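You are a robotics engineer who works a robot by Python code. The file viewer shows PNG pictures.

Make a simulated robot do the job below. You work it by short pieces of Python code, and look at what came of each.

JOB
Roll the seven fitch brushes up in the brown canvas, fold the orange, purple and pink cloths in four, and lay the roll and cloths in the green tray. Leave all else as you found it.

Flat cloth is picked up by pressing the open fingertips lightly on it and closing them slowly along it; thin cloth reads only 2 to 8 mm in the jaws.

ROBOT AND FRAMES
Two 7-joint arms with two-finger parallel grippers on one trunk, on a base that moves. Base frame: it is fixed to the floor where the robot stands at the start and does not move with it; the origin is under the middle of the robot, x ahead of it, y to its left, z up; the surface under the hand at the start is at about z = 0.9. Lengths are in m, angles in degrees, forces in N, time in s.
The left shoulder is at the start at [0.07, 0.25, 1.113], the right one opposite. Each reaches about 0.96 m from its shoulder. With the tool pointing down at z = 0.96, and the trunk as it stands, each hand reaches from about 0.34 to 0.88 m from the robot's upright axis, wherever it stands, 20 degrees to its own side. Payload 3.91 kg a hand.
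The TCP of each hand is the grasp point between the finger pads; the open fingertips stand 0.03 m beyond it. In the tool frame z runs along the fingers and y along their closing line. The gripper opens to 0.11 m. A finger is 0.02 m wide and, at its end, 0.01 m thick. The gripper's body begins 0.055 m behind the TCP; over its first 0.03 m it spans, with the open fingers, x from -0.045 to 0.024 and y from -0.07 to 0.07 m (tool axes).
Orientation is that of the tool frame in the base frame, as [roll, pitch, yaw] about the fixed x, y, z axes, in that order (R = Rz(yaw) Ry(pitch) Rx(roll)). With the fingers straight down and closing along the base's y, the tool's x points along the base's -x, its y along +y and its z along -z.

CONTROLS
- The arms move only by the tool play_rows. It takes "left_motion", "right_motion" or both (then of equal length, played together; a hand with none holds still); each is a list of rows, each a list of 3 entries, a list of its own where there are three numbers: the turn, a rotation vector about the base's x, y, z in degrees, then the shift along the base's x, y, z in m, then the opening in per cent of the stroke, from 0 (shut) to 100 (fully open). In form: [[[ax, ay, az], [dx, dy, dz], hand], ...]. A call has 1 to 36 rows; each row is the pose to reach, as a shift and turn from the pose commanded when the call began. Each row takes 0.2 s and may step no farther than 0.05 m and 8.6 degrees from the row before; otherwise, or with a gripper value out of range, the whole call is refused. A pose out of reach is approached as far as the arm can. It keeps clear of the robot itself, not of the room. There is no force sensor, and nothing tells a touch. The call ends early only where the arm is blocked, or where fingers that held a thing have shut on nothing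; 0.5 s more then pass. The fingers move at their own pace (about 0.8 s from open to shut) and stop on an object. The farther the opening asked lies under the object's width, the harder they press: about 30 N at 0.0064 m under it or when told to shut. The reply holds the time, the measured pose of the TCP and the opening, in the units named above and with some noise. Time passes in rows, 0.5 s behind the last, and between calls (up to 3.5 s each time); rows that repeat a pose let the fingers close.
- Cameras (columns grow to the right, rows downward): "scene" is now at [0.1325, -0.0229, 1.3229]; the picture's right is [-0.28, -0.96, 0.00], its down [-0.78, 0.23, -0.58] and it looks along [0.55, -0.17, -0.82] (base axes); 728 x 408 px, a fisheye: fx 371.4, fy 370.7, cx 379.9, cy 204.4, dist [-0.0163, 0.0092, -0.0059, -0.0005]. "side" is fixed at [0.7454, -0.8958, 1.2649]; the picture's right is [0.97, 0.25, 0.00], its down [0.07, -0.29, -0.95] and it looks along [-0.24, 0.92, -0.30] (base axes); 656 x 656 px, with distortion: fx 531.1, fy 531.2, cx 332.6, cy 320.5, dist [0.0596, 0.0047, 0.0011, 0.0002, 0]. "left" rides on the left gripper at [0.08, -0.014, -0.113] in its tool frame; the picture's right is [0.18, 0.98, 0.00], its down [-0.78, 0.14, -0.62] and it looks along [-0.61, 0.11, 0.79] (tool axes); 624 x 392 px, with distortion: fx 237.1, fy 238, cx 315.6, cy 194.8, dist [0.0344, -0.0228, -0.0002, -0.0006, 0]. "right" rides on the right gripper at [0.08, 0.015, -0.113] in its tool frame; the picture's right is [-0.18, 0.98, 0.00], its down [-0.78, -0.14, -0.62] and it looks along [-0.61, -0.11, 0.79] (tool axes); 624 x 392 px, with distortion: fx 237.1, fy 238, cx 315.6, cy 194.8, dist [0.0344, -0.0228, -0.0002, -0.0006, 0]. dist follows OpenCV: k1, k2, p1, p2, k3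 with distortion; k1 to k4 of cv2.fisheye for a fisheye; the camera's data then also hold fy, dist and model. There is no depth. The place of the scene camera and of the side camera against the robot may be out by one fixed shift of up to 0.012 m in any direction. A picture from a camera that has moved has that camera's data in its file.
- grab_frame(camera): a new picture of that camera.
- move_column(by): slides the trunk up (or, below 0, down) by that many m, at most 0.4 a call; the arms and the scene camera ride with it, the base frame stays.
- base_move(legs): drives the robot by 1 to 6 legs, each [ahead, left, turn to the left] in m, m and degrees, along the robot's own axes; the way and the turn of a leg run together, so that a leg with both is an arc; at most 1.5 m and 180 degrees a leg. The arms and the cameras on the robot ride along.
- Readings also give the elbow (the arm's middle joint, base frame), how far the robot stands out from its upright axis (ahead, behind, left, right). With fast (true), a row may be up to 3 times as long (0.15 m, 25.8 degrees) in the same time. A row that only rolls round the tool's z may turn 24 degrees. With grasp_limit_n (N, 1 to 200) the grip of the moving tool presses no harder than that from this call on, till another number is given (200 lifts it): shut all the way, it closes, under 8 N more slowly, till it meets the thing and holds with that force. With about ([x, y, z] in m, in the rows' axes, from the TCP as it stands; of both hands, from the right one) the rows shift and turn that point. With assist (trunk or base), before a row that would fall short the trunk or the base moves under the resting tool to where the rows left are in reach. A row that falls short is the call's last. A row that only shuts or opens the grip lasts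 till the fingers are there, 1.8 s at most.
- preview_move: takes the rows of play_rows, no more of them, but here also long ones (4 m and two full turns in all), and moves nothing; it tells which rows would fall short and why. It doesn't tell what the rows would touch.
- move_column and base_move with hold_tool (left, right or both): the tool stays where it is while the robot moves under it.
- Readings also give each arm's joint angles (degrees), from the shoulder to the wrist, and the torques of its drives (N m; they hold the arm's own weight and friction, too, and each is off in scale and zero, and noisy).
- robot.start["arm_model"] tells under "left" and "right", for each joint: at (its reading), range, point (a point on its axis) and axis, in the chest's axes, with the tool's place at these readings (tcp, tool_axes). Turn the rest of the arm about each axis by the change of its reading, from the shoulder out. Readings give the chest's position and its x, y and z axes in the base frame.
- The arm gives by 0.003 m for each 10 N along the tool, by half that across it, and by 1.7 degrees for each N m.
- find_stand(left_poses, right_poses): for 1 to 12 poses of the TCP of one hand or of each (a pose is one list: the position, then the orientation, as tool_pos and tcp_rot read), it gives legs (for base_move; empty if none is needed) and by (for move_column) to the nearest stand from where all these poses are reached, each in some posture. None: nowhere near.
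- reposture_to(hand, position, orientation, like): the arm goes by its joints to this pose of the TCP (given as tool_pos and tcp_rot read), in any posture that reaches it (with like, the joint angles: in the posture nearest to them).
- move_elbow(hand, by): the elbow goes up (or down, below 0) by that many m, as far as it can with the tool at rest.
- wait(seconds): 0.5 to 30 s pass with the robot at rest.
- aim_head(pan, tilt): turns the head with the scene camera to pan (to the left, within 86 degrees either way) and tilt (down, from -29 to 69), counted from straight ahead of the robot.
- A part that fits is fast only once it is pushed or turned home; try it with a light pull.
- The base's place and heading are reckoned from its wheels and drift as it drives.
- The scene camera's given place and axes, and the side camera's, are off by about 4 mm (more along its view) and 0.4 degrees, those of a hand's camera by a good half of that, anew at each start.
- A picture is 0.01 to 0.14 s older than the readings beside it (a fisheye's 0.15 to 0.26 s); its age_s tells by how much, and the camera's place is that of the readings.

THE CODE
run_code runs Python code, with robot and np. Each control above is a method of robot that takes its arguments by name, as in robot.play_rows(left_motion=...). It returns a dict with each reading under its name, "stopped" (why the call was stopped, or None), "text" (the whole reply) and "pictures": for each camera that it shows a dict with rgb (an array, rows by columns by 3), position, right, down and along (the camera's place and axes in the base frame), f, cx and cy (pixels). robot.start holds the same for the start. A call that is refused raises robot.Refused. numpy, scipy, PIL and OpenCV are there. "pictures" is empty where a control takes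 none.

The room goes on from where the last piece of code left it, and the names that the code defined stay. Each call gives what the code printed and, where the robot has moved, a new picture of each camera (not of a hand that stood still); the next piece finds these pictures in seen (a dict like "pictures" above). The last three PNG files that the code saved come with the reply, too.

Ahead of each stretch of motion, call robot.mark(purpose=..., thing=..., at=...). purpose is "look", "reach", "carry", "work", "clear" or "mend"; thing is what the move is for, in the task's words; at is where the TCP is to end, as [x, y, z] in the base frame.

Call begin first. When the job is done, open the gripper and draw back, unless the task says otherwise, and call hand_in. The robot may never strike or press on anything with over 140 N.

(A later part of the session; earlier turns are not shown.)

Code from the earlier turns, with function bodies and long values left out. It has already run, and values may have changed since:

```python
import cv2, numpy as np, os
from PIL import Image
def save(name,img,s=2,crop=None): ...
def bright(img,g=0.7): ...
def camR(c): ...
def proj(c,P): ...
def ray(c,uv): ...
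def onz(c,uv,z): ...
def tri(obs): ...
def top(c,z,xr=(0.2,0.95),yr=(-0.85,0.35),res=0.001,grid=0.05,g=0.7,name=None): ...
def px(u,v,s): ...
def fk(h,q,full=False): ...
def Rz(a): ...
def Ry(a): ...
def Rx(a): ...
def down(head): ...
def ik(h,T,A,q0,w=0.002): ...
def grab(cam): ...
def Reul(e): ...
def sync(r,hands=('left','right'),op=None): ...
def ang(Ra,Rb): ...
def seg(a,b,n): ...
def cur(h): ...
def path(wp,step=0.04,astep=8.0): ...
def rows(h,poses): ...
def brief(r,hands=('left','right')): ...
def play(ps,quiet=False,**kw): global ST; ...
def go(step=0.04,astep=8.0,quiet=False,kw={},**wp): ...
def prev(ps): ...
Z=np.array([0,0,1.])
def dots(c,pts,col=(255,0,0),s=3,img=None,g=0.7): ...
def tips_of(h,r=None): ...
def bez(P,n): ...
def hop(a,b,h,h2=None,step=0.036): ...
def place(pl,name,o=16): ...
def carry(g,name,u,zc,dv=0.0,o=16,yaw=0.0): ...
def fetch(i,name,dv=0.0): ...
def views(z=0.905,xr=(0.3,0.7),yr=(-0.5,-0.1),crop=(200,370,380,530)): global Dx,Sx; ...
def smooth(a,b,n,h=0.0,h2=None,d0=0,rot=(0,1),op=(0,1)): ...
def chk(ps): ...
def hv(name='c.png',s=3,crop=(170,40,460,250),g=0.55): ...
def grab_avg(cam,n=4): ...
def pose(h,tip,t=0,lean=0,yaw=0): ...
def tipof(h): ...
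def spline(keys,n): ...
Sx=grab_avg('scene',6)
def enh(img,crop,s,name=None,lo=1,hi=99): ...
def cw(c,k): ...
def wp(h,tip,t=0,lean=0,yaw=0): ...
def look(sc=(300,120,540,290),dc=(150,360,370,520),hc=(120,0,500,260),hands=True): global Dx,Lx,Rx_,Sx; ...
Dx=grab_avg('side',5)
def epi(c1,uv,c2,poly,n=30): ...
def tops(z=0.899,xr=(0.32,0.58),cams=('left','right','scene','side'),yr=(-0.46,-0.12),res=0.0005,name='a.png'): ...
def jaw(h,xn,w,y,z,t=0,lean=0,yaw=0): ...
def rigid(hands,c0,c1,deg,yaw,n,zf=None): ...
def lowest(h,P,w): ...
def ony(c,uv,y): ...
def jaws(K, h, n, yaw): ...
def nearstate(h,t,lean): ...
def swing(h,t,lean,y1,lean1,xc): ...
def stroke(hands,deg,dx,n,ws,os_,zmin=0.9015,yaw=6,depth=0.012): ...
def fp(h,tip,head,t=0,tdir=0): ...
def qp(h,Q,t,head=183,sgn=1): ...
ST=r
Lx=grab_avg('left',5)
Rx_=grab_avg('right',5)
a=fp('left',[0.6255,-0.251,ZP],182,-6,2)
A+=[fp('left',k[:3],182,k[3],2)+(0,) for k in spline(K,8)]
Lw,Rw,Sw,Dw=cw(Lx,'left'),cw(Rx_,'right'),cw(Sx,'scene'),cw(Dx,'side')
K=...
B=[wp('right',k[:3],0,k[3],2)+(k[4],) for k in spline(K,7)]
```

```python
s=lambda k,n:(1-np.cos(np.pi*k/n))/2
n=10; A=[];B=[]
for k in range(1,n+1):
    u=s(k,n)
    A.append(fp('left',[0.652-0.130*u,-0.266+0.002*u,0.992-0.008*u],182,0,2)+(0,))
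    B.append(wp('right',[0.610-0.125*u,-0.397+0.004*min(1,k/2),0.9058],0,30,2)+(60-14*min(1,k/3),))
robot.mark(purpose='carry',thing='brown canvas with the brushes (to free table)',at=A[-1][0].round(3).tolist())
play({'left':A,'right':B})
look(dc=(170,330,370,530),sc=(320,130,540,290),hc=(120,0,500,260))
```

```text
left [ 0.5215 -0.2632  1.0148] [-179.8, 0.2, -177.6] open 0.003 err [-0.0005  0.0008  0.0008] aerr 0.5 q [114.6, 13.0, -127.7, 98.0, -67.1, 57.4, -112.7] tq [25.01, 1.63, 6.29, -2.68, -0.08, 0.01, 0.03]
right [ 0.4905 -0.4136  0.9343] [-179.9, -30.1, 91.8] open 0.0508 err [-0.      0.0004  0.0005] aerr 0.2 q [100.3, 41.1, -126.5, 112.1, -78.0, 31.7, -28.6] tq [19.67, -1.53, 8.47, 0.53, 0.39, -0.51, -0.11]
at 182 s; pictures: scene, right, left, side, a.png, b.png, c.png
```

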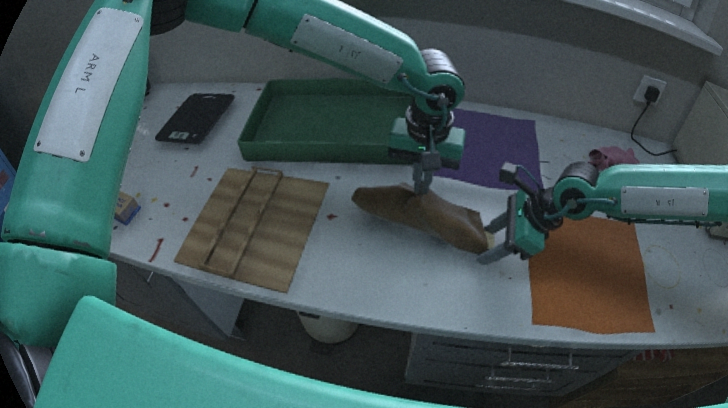

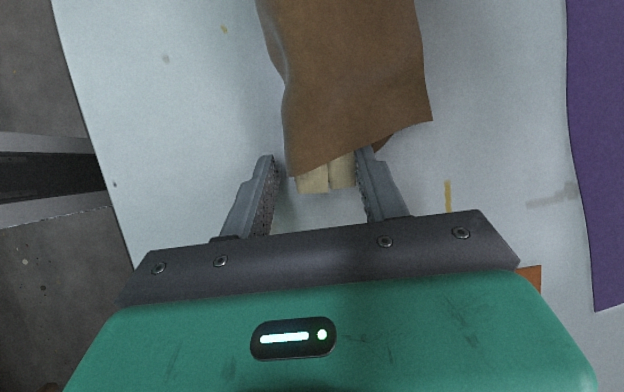

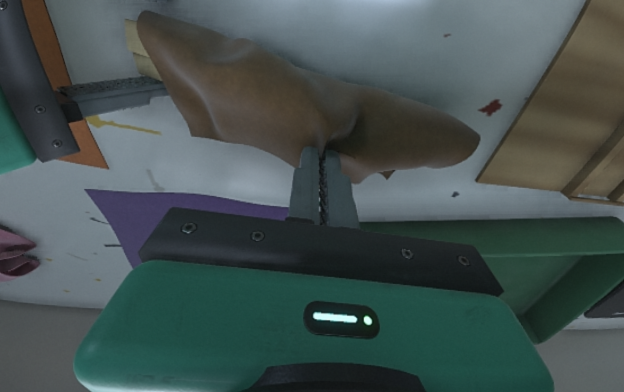

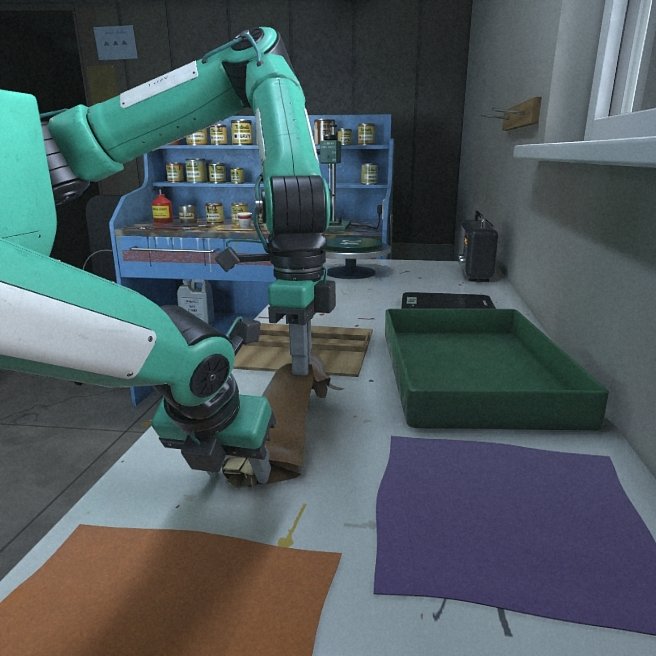

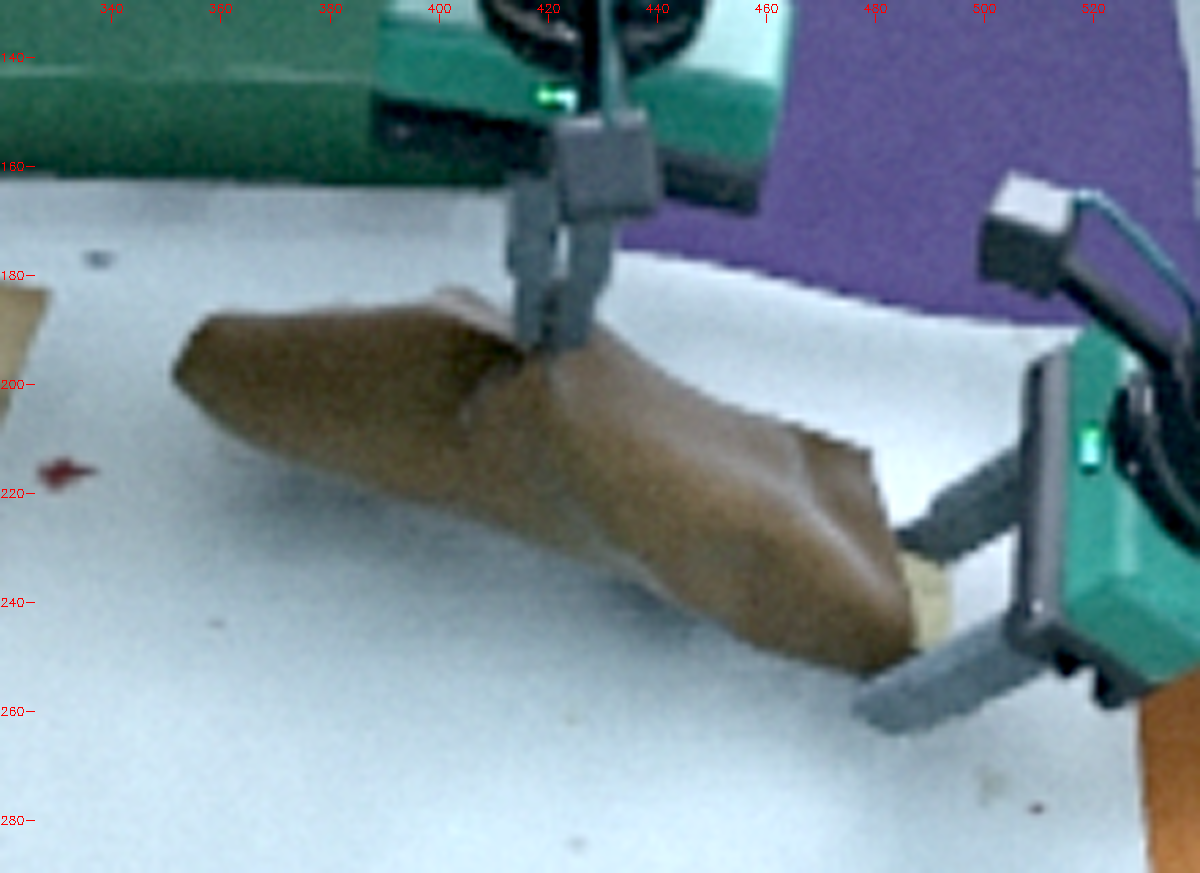

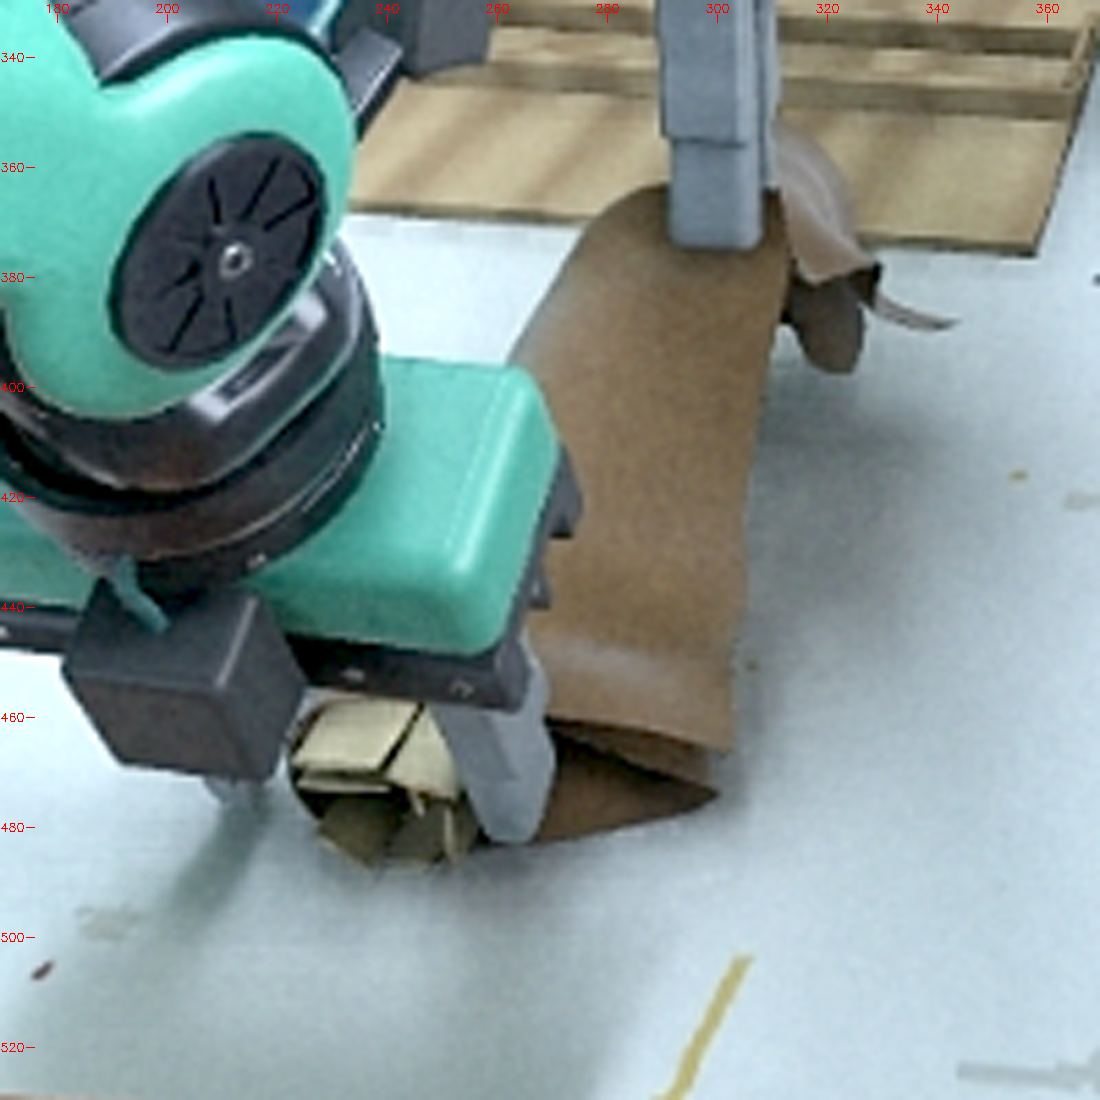

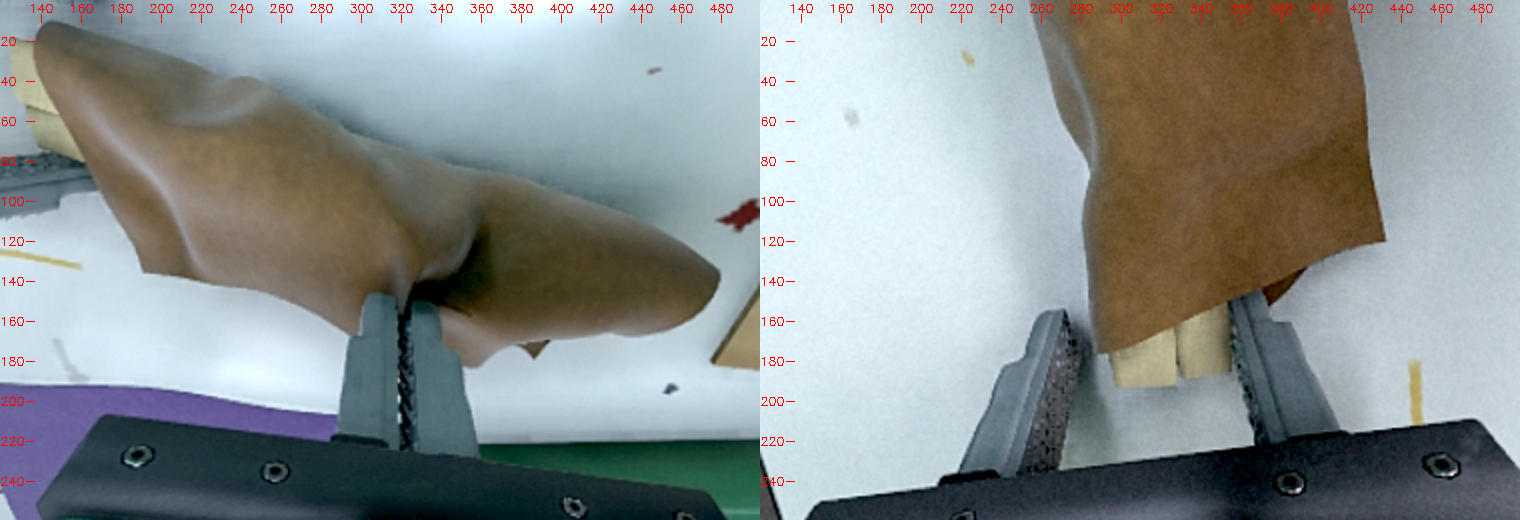

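```python
KA=[(0.522,-0.264,0.984),(0.527,-0.264,0.965),(0.535,-0.264,0.945),(0.545,-0.264,0.926),(0.552,-0.264,0.912)]
A=[fp('left',k,182,0,2)+(0,) for k in spline(KA,9)]
KB=[(0.485,-0.393,0.9058,30,46),(0.494,-0.396,0.9058,30,62),(0.497,-0.415,0.912,30,72),(0.498,-0.44,0.945,28,78),(0.498,-0.44,0.995,25,80)]
B=[wp('right',k[:3],0,k[3],2)+(k[4],) for k in spline(KB,9)]
ps={'left':A,'right':B}; chk(ps)
robot.mark(purpose='carry',thing='brown canvas with the brushes (lay it flat)',at=A[-1][0].round(3).tolist())
play(ps)
look(dc=(170,330,370,530),sc=(320,130,540,290),hc=(120,0,500,260))
```

```text
left 9 max step 0.010 max turn 0.0
right 9 max step 0.025 max turn 1.5
left [ 0.5517 -0.2638  0.943 ] [-179.9, 0.1, -177.7] open 0.003 err [-0.0003  0.0002  0.001 ] aerr 0.3 q [105.7, 10.7, -128.7, 89.7, -71.4, 55.5, -115.1] tq [25.12, 1.21, 5.46, -1.65, -0.15, -0.06, 0.03]
right [ 0.5028 -0.4588  1.0245] [-179.8, -24.9, 92.2] open 0.0878 err [-0.0006 -0.0001  0.0003] aerr 0.4 q [111.2, 47.5, -123.8, 114.5, -69.5, 46.4, -33.3] tq [17.69, -3.13, 9.46, -1.41, 0.35, -0.51, -0.03]
at 185 s; pictures: scene, right, left, side, a.png, b.png, c.png
```

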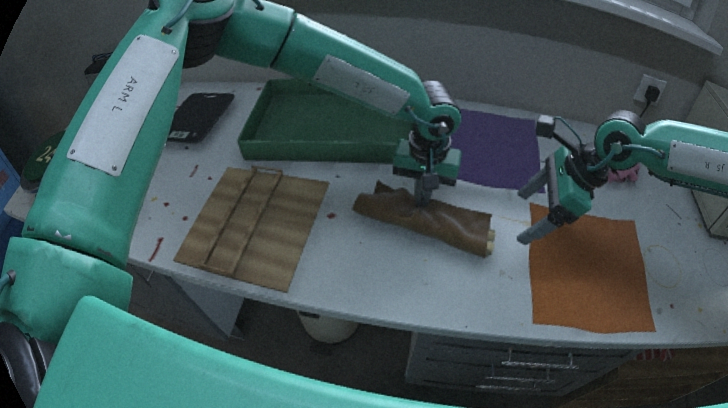

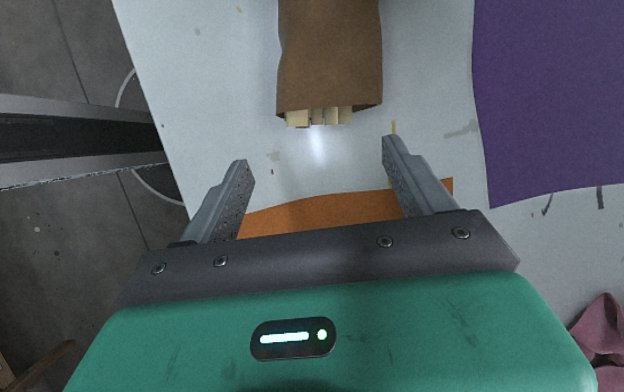

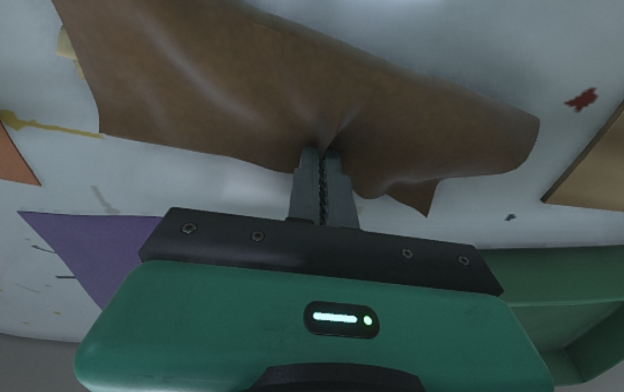

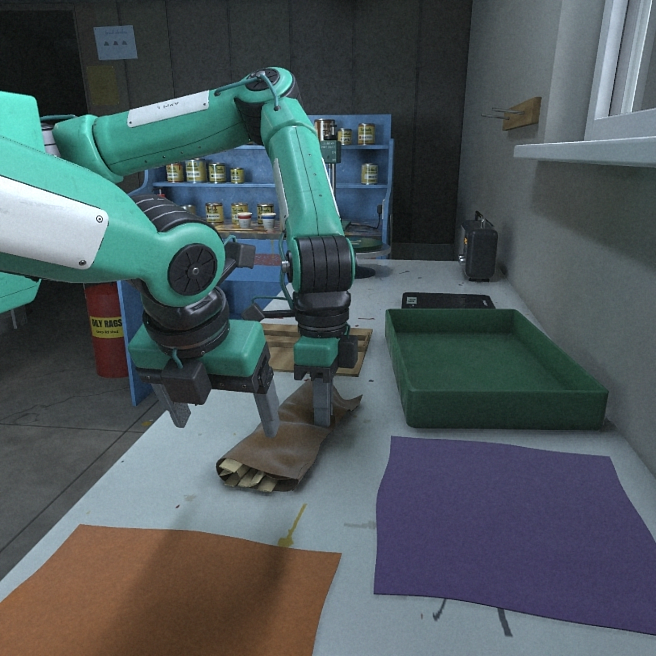

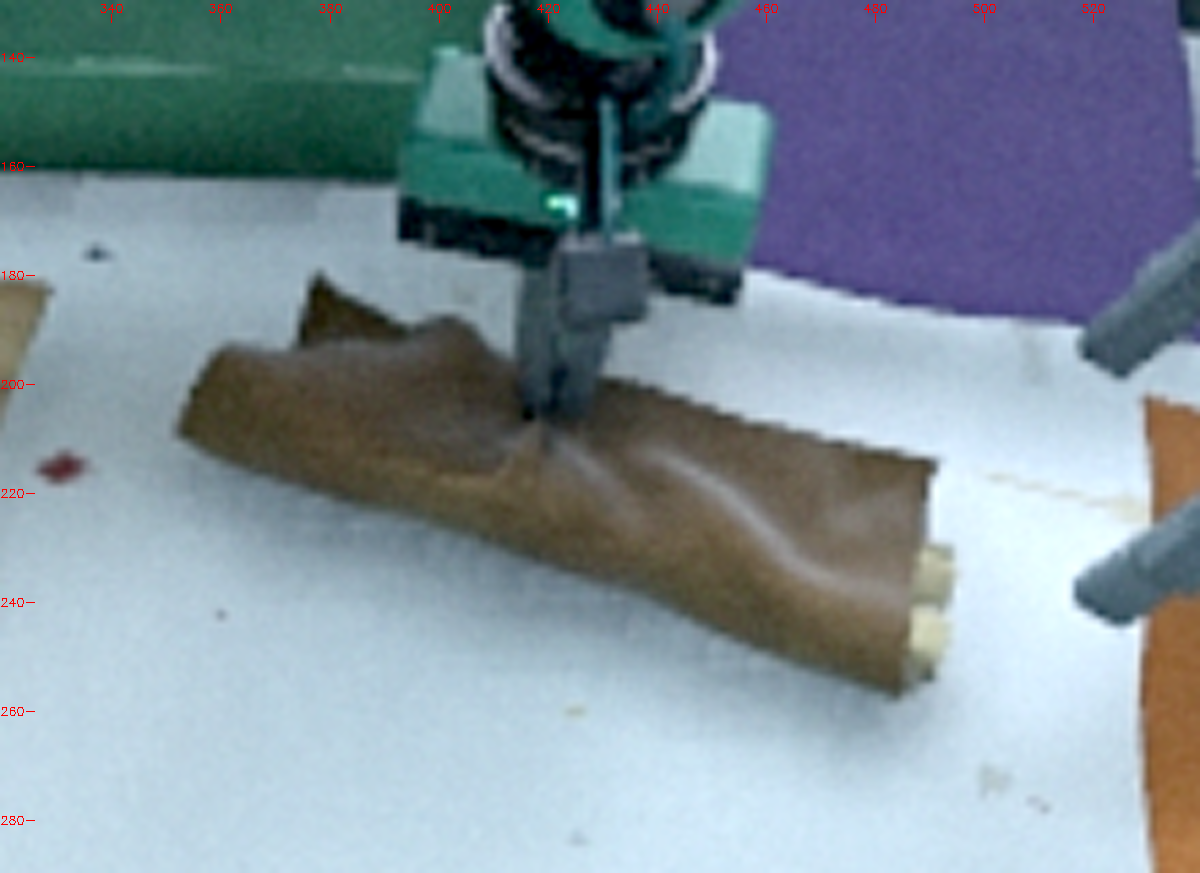

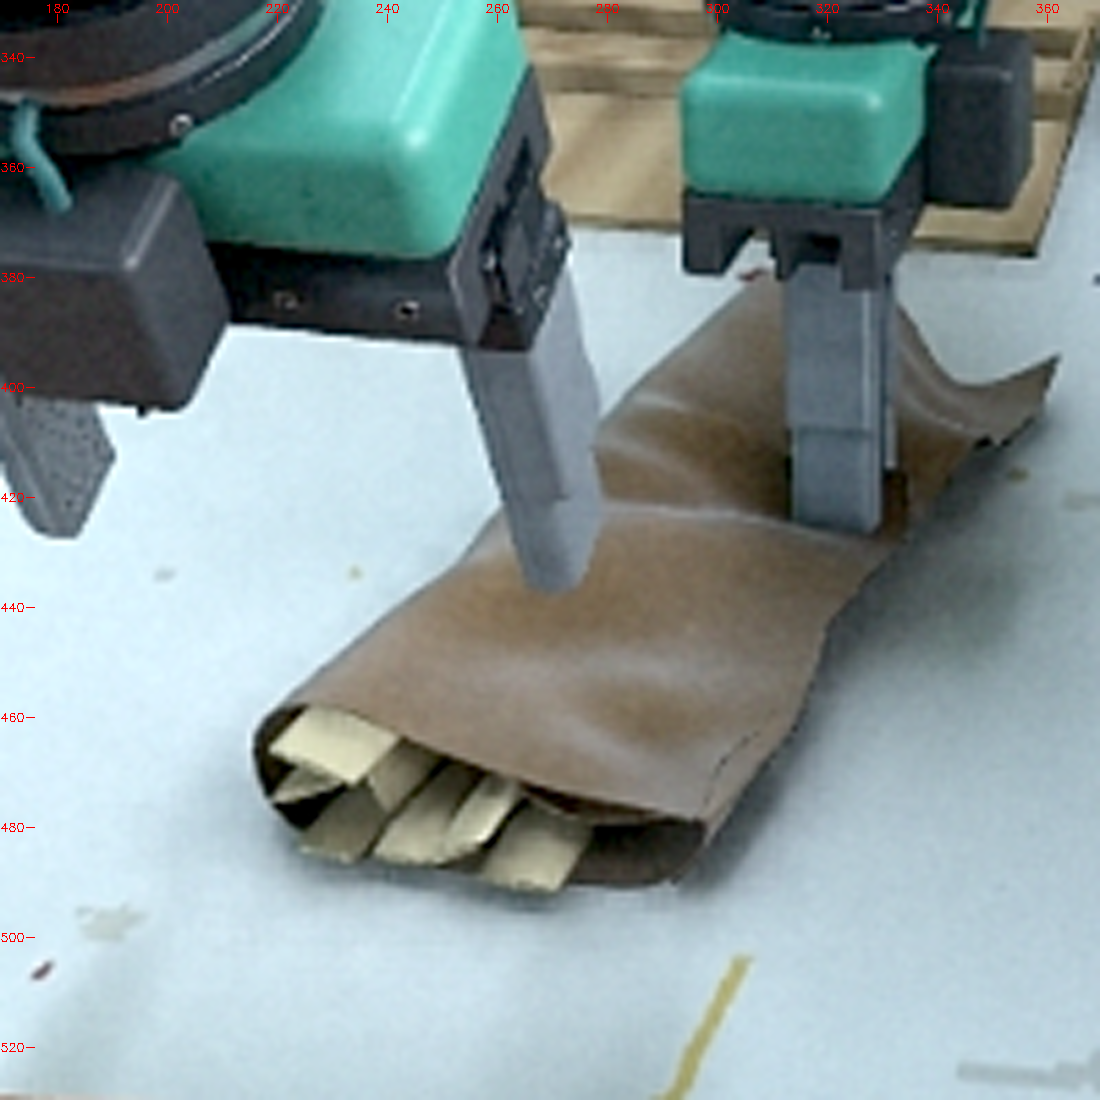

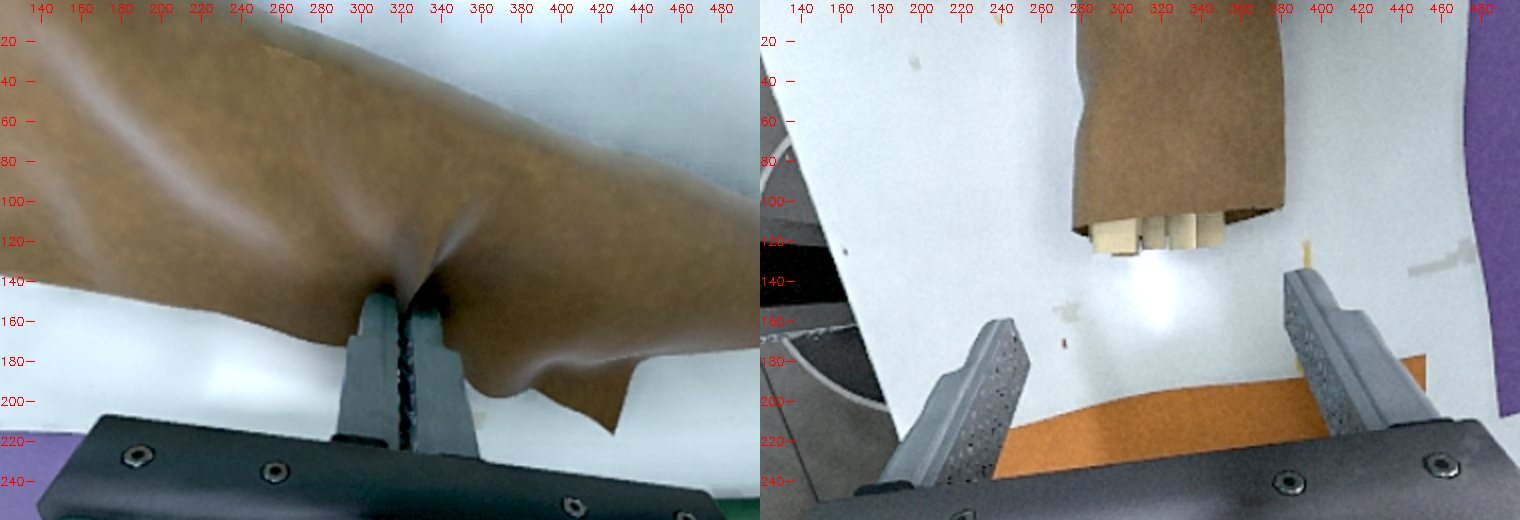

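```python
K=[(0.552,-0.264,0.912,0),(0.553,-0.264,0.912,18),(0.555,-0.263,0.918,32),(0.562,-0.25,0.945,32),(0.572,-0.228,0.96,32)]
A=[fp('left',k[:3],182,0,2)+(k[3],) for k in spline(K,8)]
robot.mark(purpose='reach',thing='free outer end of the brown canvas',at=A[-1][0].round(3).tolist())
play({'left':A})
look(dc=(190,350,390,510),sc=(320,130,540,290),hc=(120,0,500,260))
tops(z=0.905,xr=(0.43,0.65),yr=(-0.44,-0.11),name='a.png')
```

```text
left [ 0.5717 -0.2273  0.9912] [179.9, 0.1, -177.7] open 0.0349 err [-0.0003  0.0007  0.0012] aerr 0.3 q [108.9, 15.7, -126.5, 89.3, -69.0, 60.6, -120.9] tq [26.73, 0.26, 6.37, -1.91, -0.13, 0.13, 0.05]
at 187 s; pictures: scene, left, side, b.png, c.png, a.png
```

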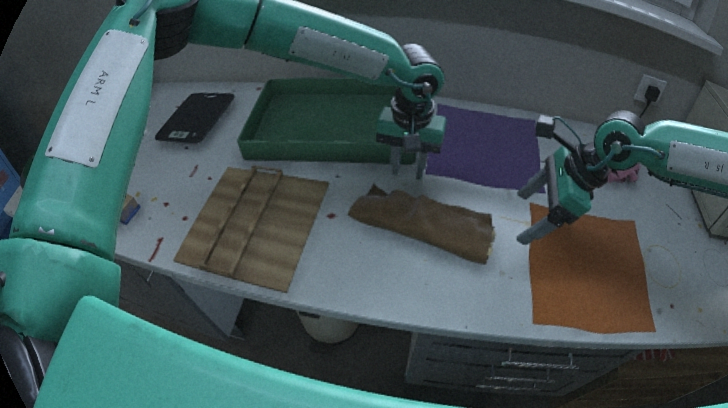

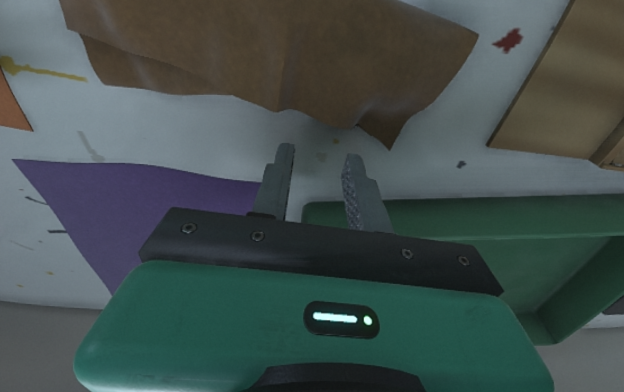

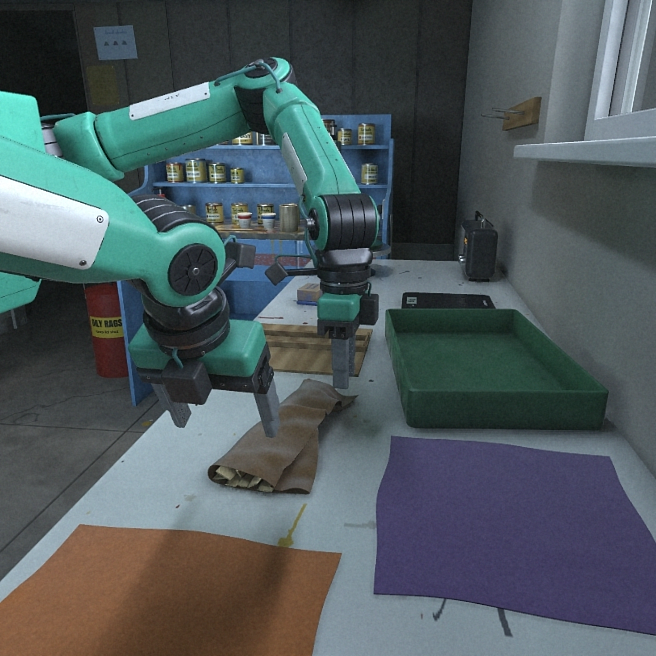

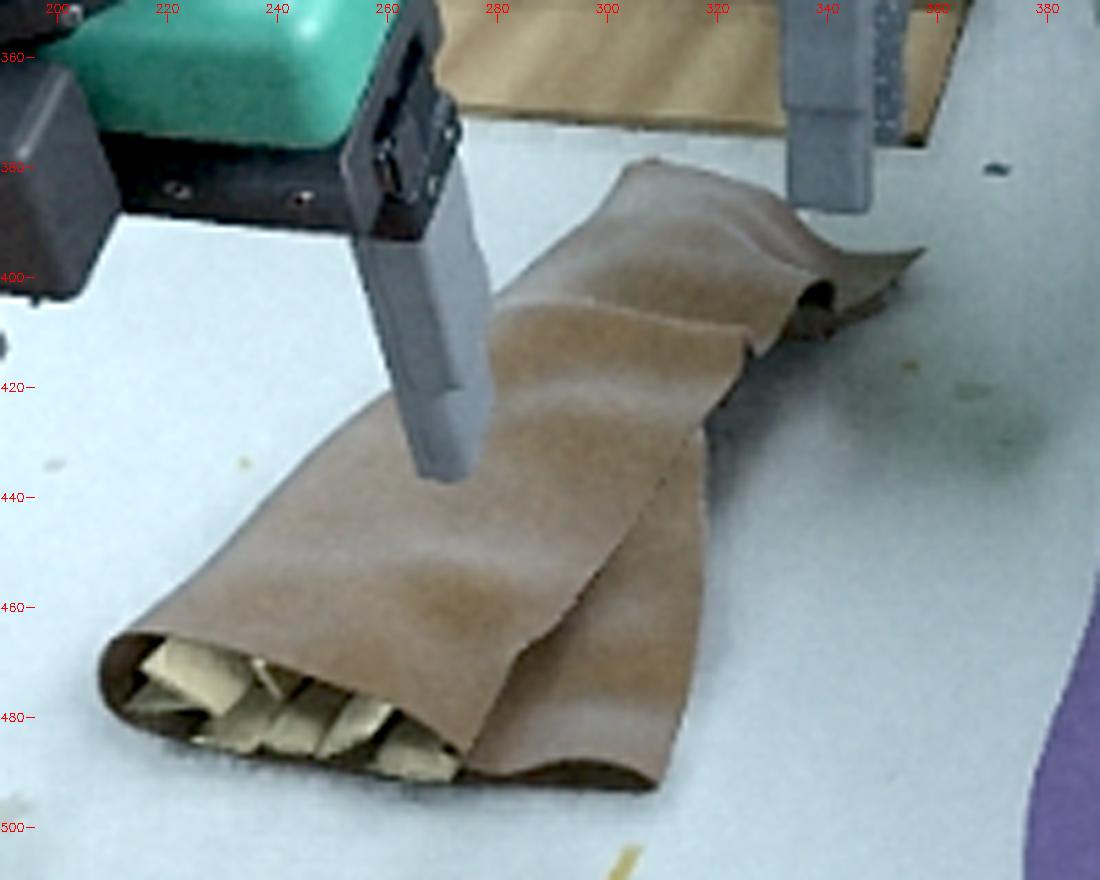

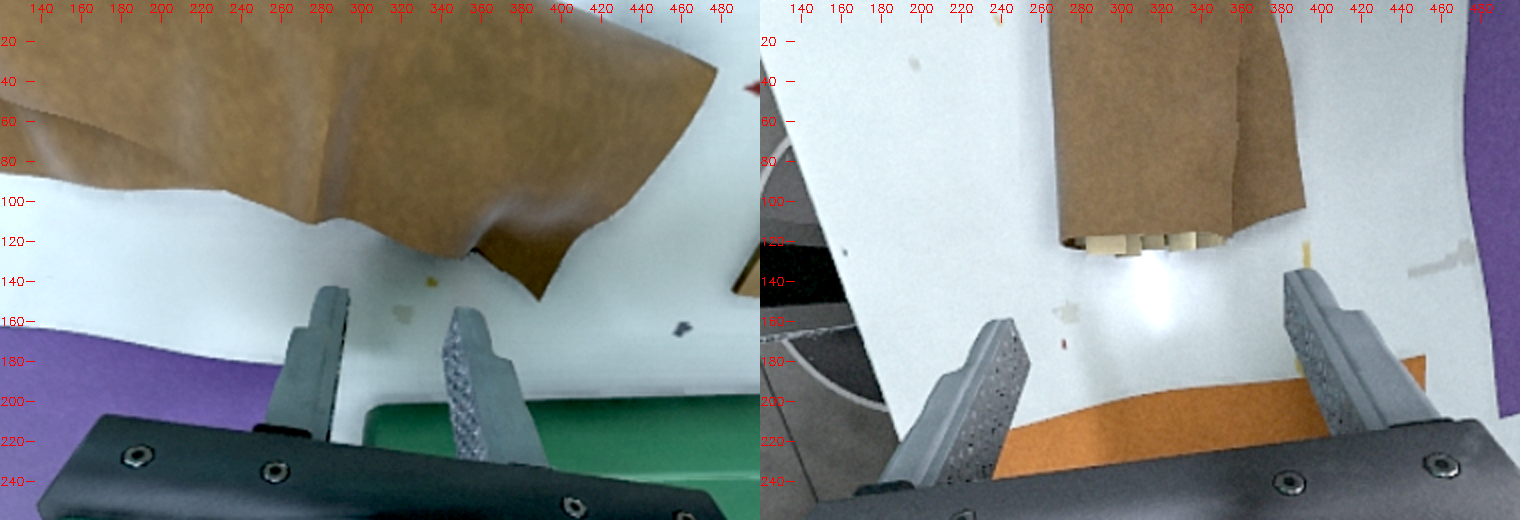

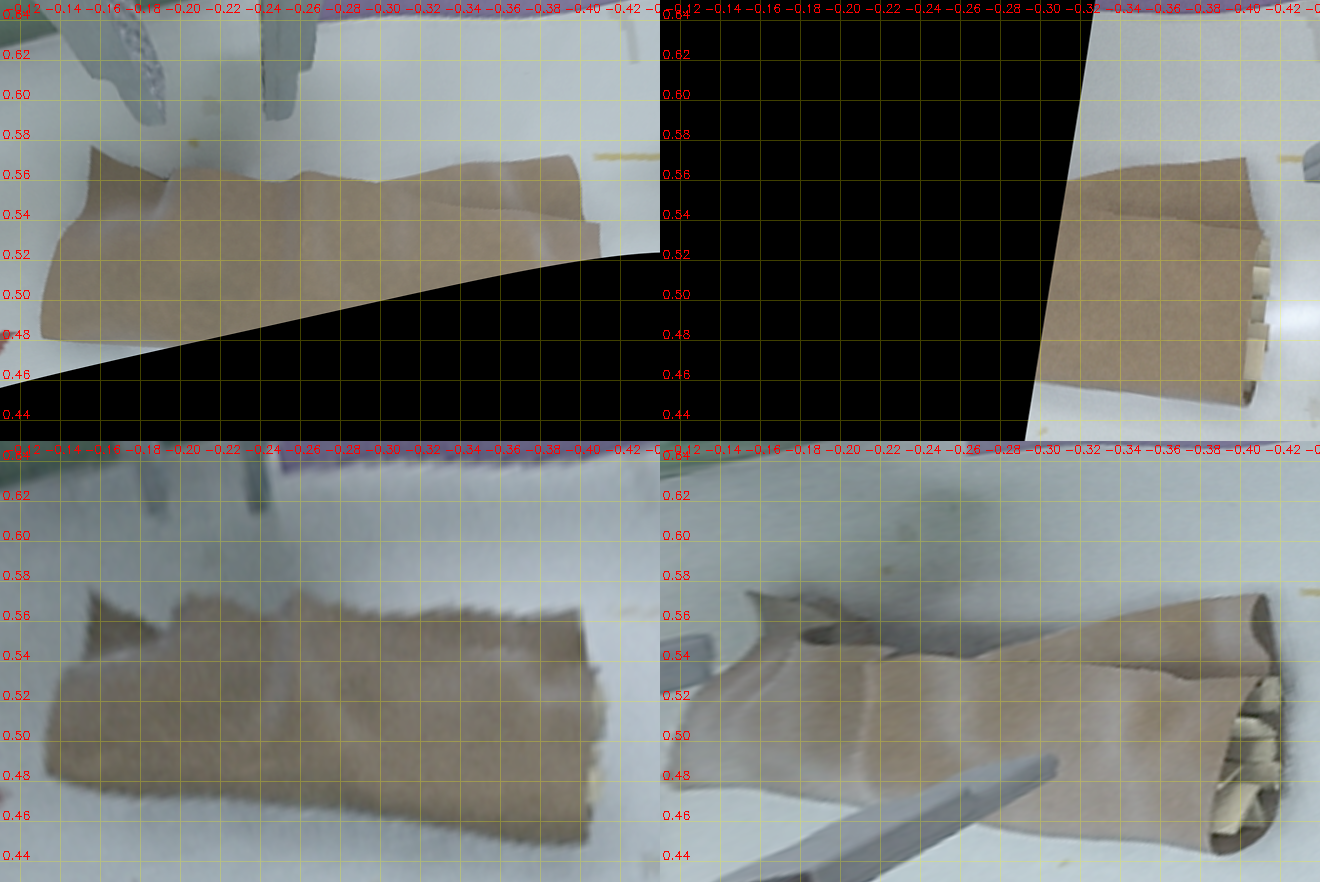

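```python
Dx=grab_avg('side',10); Rx_=grab_avg('right',8); Lx=grab_avg('left',6)
enh(Dx['rgb'],(230,390,360,505),9,'a.png',hi=90)
enh(Rx_['rgb'],(255,0,415,140),7,'b.png',hi=80)
enh(Lx['rgb'],(40,0,490,165),3.2,'c.png',hi=70)
Lw,Rw,Sw,Dw=cw(Lx,'left'),cw(Rx_,'right'),cw(Sx,'scene'),cw(Dx,'side')
print('T corner',tri([(Rw,(356,118)),(Dw,(274.5,487))]))
print('loop',tri([(Rw,(392,103)),(Dw,(309,492)),(Lw,(104,85))]))
print('T left corner',tri([(Lw,(389,150)),(Dw,(357.5,395))]))
print('ridge',tri([(Lw,(277,112)),(Dw,(326,409))]))
print('hump',tri([(Lw,(340,129)),(Dw,(339,401))]))
```

```text
T corner (array([ 0.5344, -0.4119,  0.9064]), [0.0008, 0.0008])
loop (array([ 0.5729, -0.4006,  0.8986]), [0.001, 0.0025, 0.0033])
T left corner (array([ 0.5758, -0.1568,  0.9066]), [0.0005, 0.0005])
ridge (array([ 0.5538, -0.2596,  0.9305]), [0.0014, 0.0014])
hump (array([ 0.56  , -0.2094,  0.9198]), [0.0016, 0.0016])
at 187 s; pictures: a.png, b.png, c.png
```

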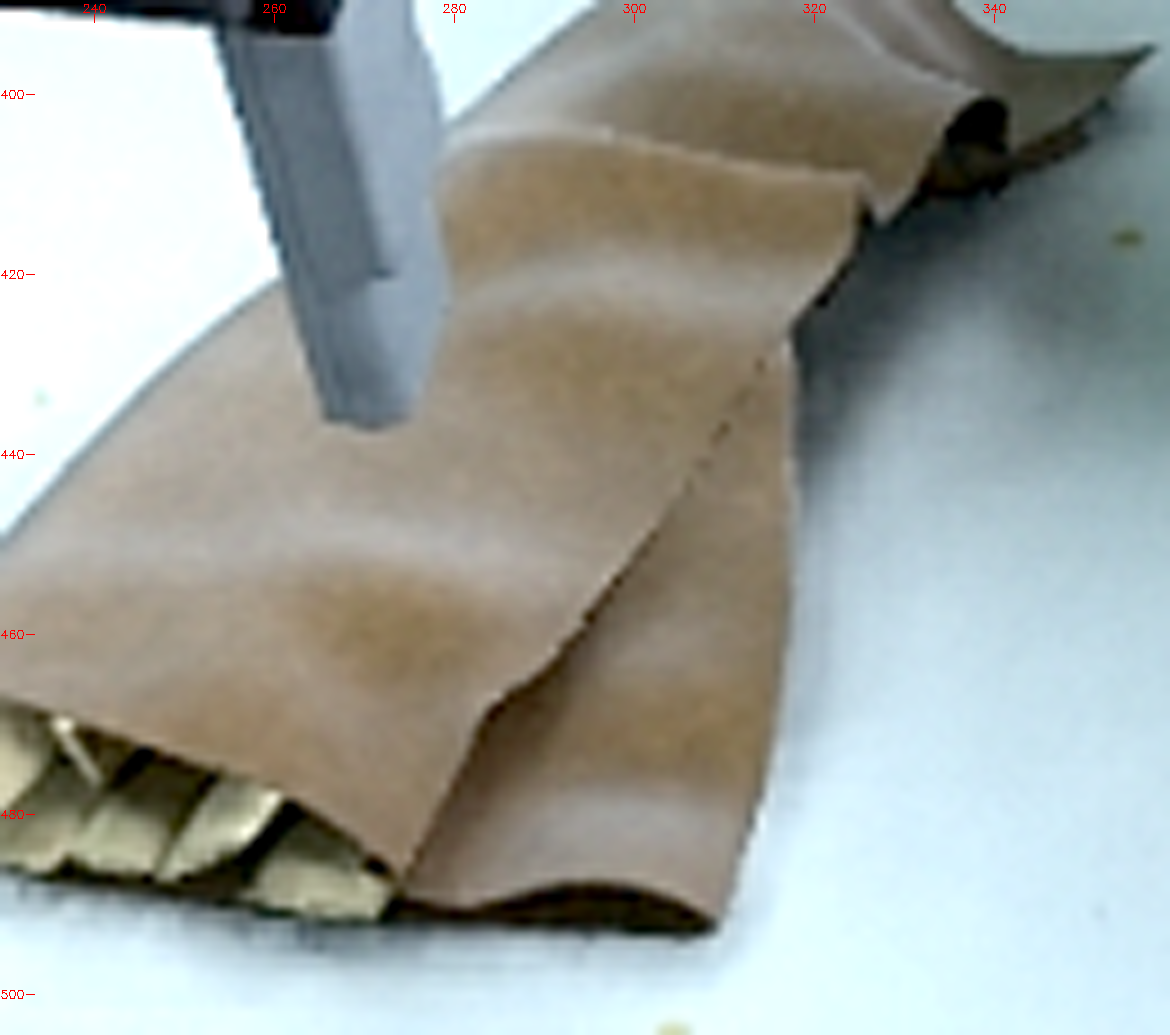

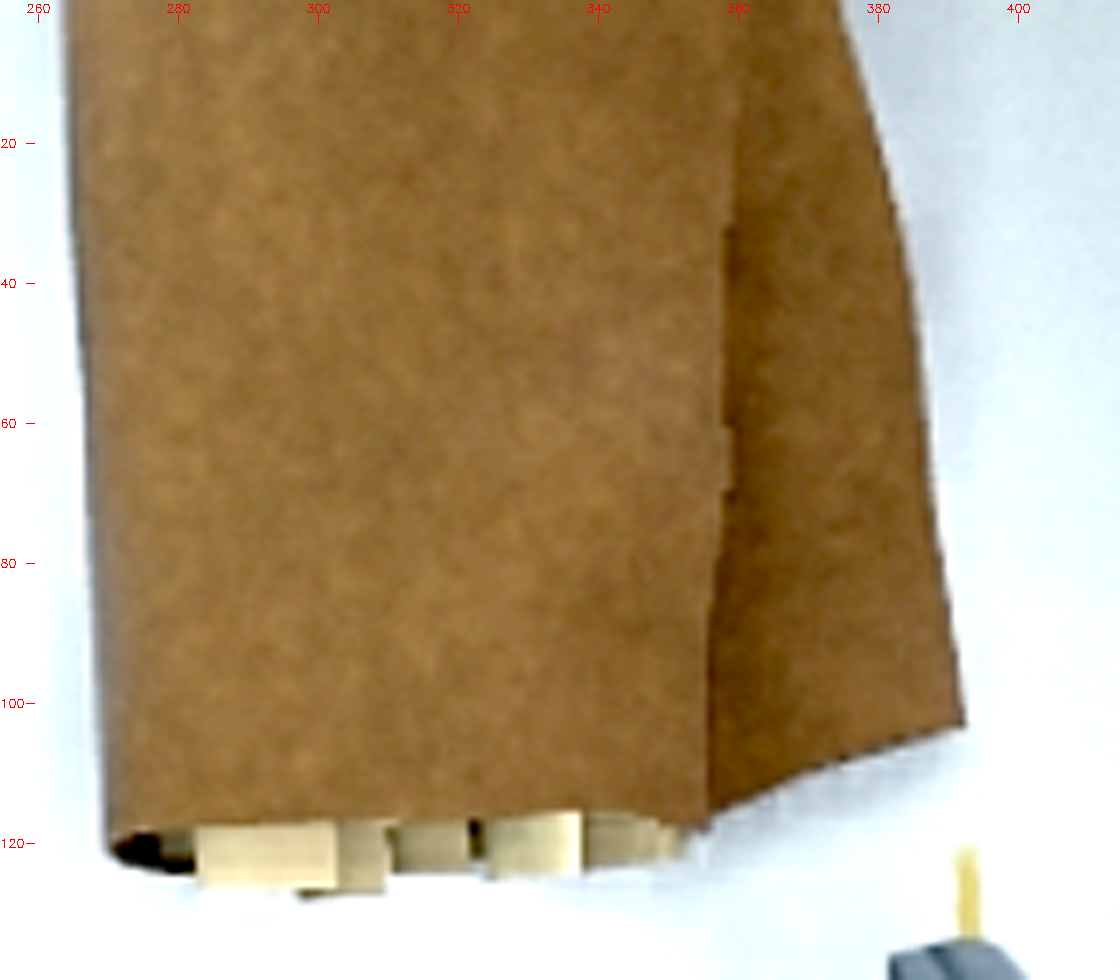

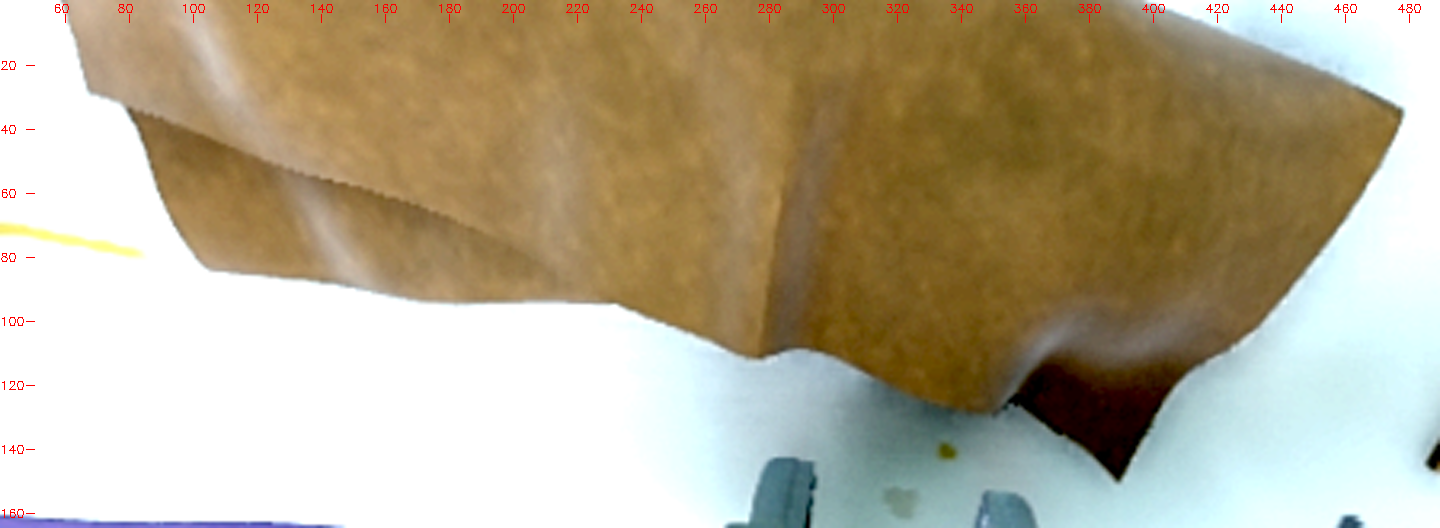

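```python
def tipB(xf,y,z,w=0.024,lean=20,t=0):
    # front finger's middle at xf
    return jaw('right',xf+0.005,w,y,z,t,lean,0)
p0=tipB(0.546,-0.380,0.9016)
B=smooth(cur('right'),(p0[0]+Z*0.008,p0[1],p0[2]),8,0.0,0.035,op=(0,0.6))+[p0,p0]
B+=[tipB(0.546+0.056*s(k,7),-0.380,0.9016) for k in range(1,8)]
chk({'right':B})
robot.mark(purpose='mend',thing='doubled flap of the brown canvas (draw it out)',at=B[-1][0].round(3).tolist())
play({'right':B})
look(dc=(190,350,390,510),sc=(320,130,540,290),hc=(120,0,500,260))
```

```text
right 17 max step 0.021 max turn 0.7
right [ 0.6238 -0.3959  0.9322] [-179.7, -19.9, 90.3] open 0.0242 err [-0.0002  0.0004  0.0004] aerr 0.5 q [96.7, 28.8, -120.5, 85.5, -66.9, 47.4, -40.3] tq [23.35, -0.09, 9.51, -1.47, 0.21, -0.44, -0.06]
at 191 s; pictures: scene, right, side, a.png, b.png, c.png
```

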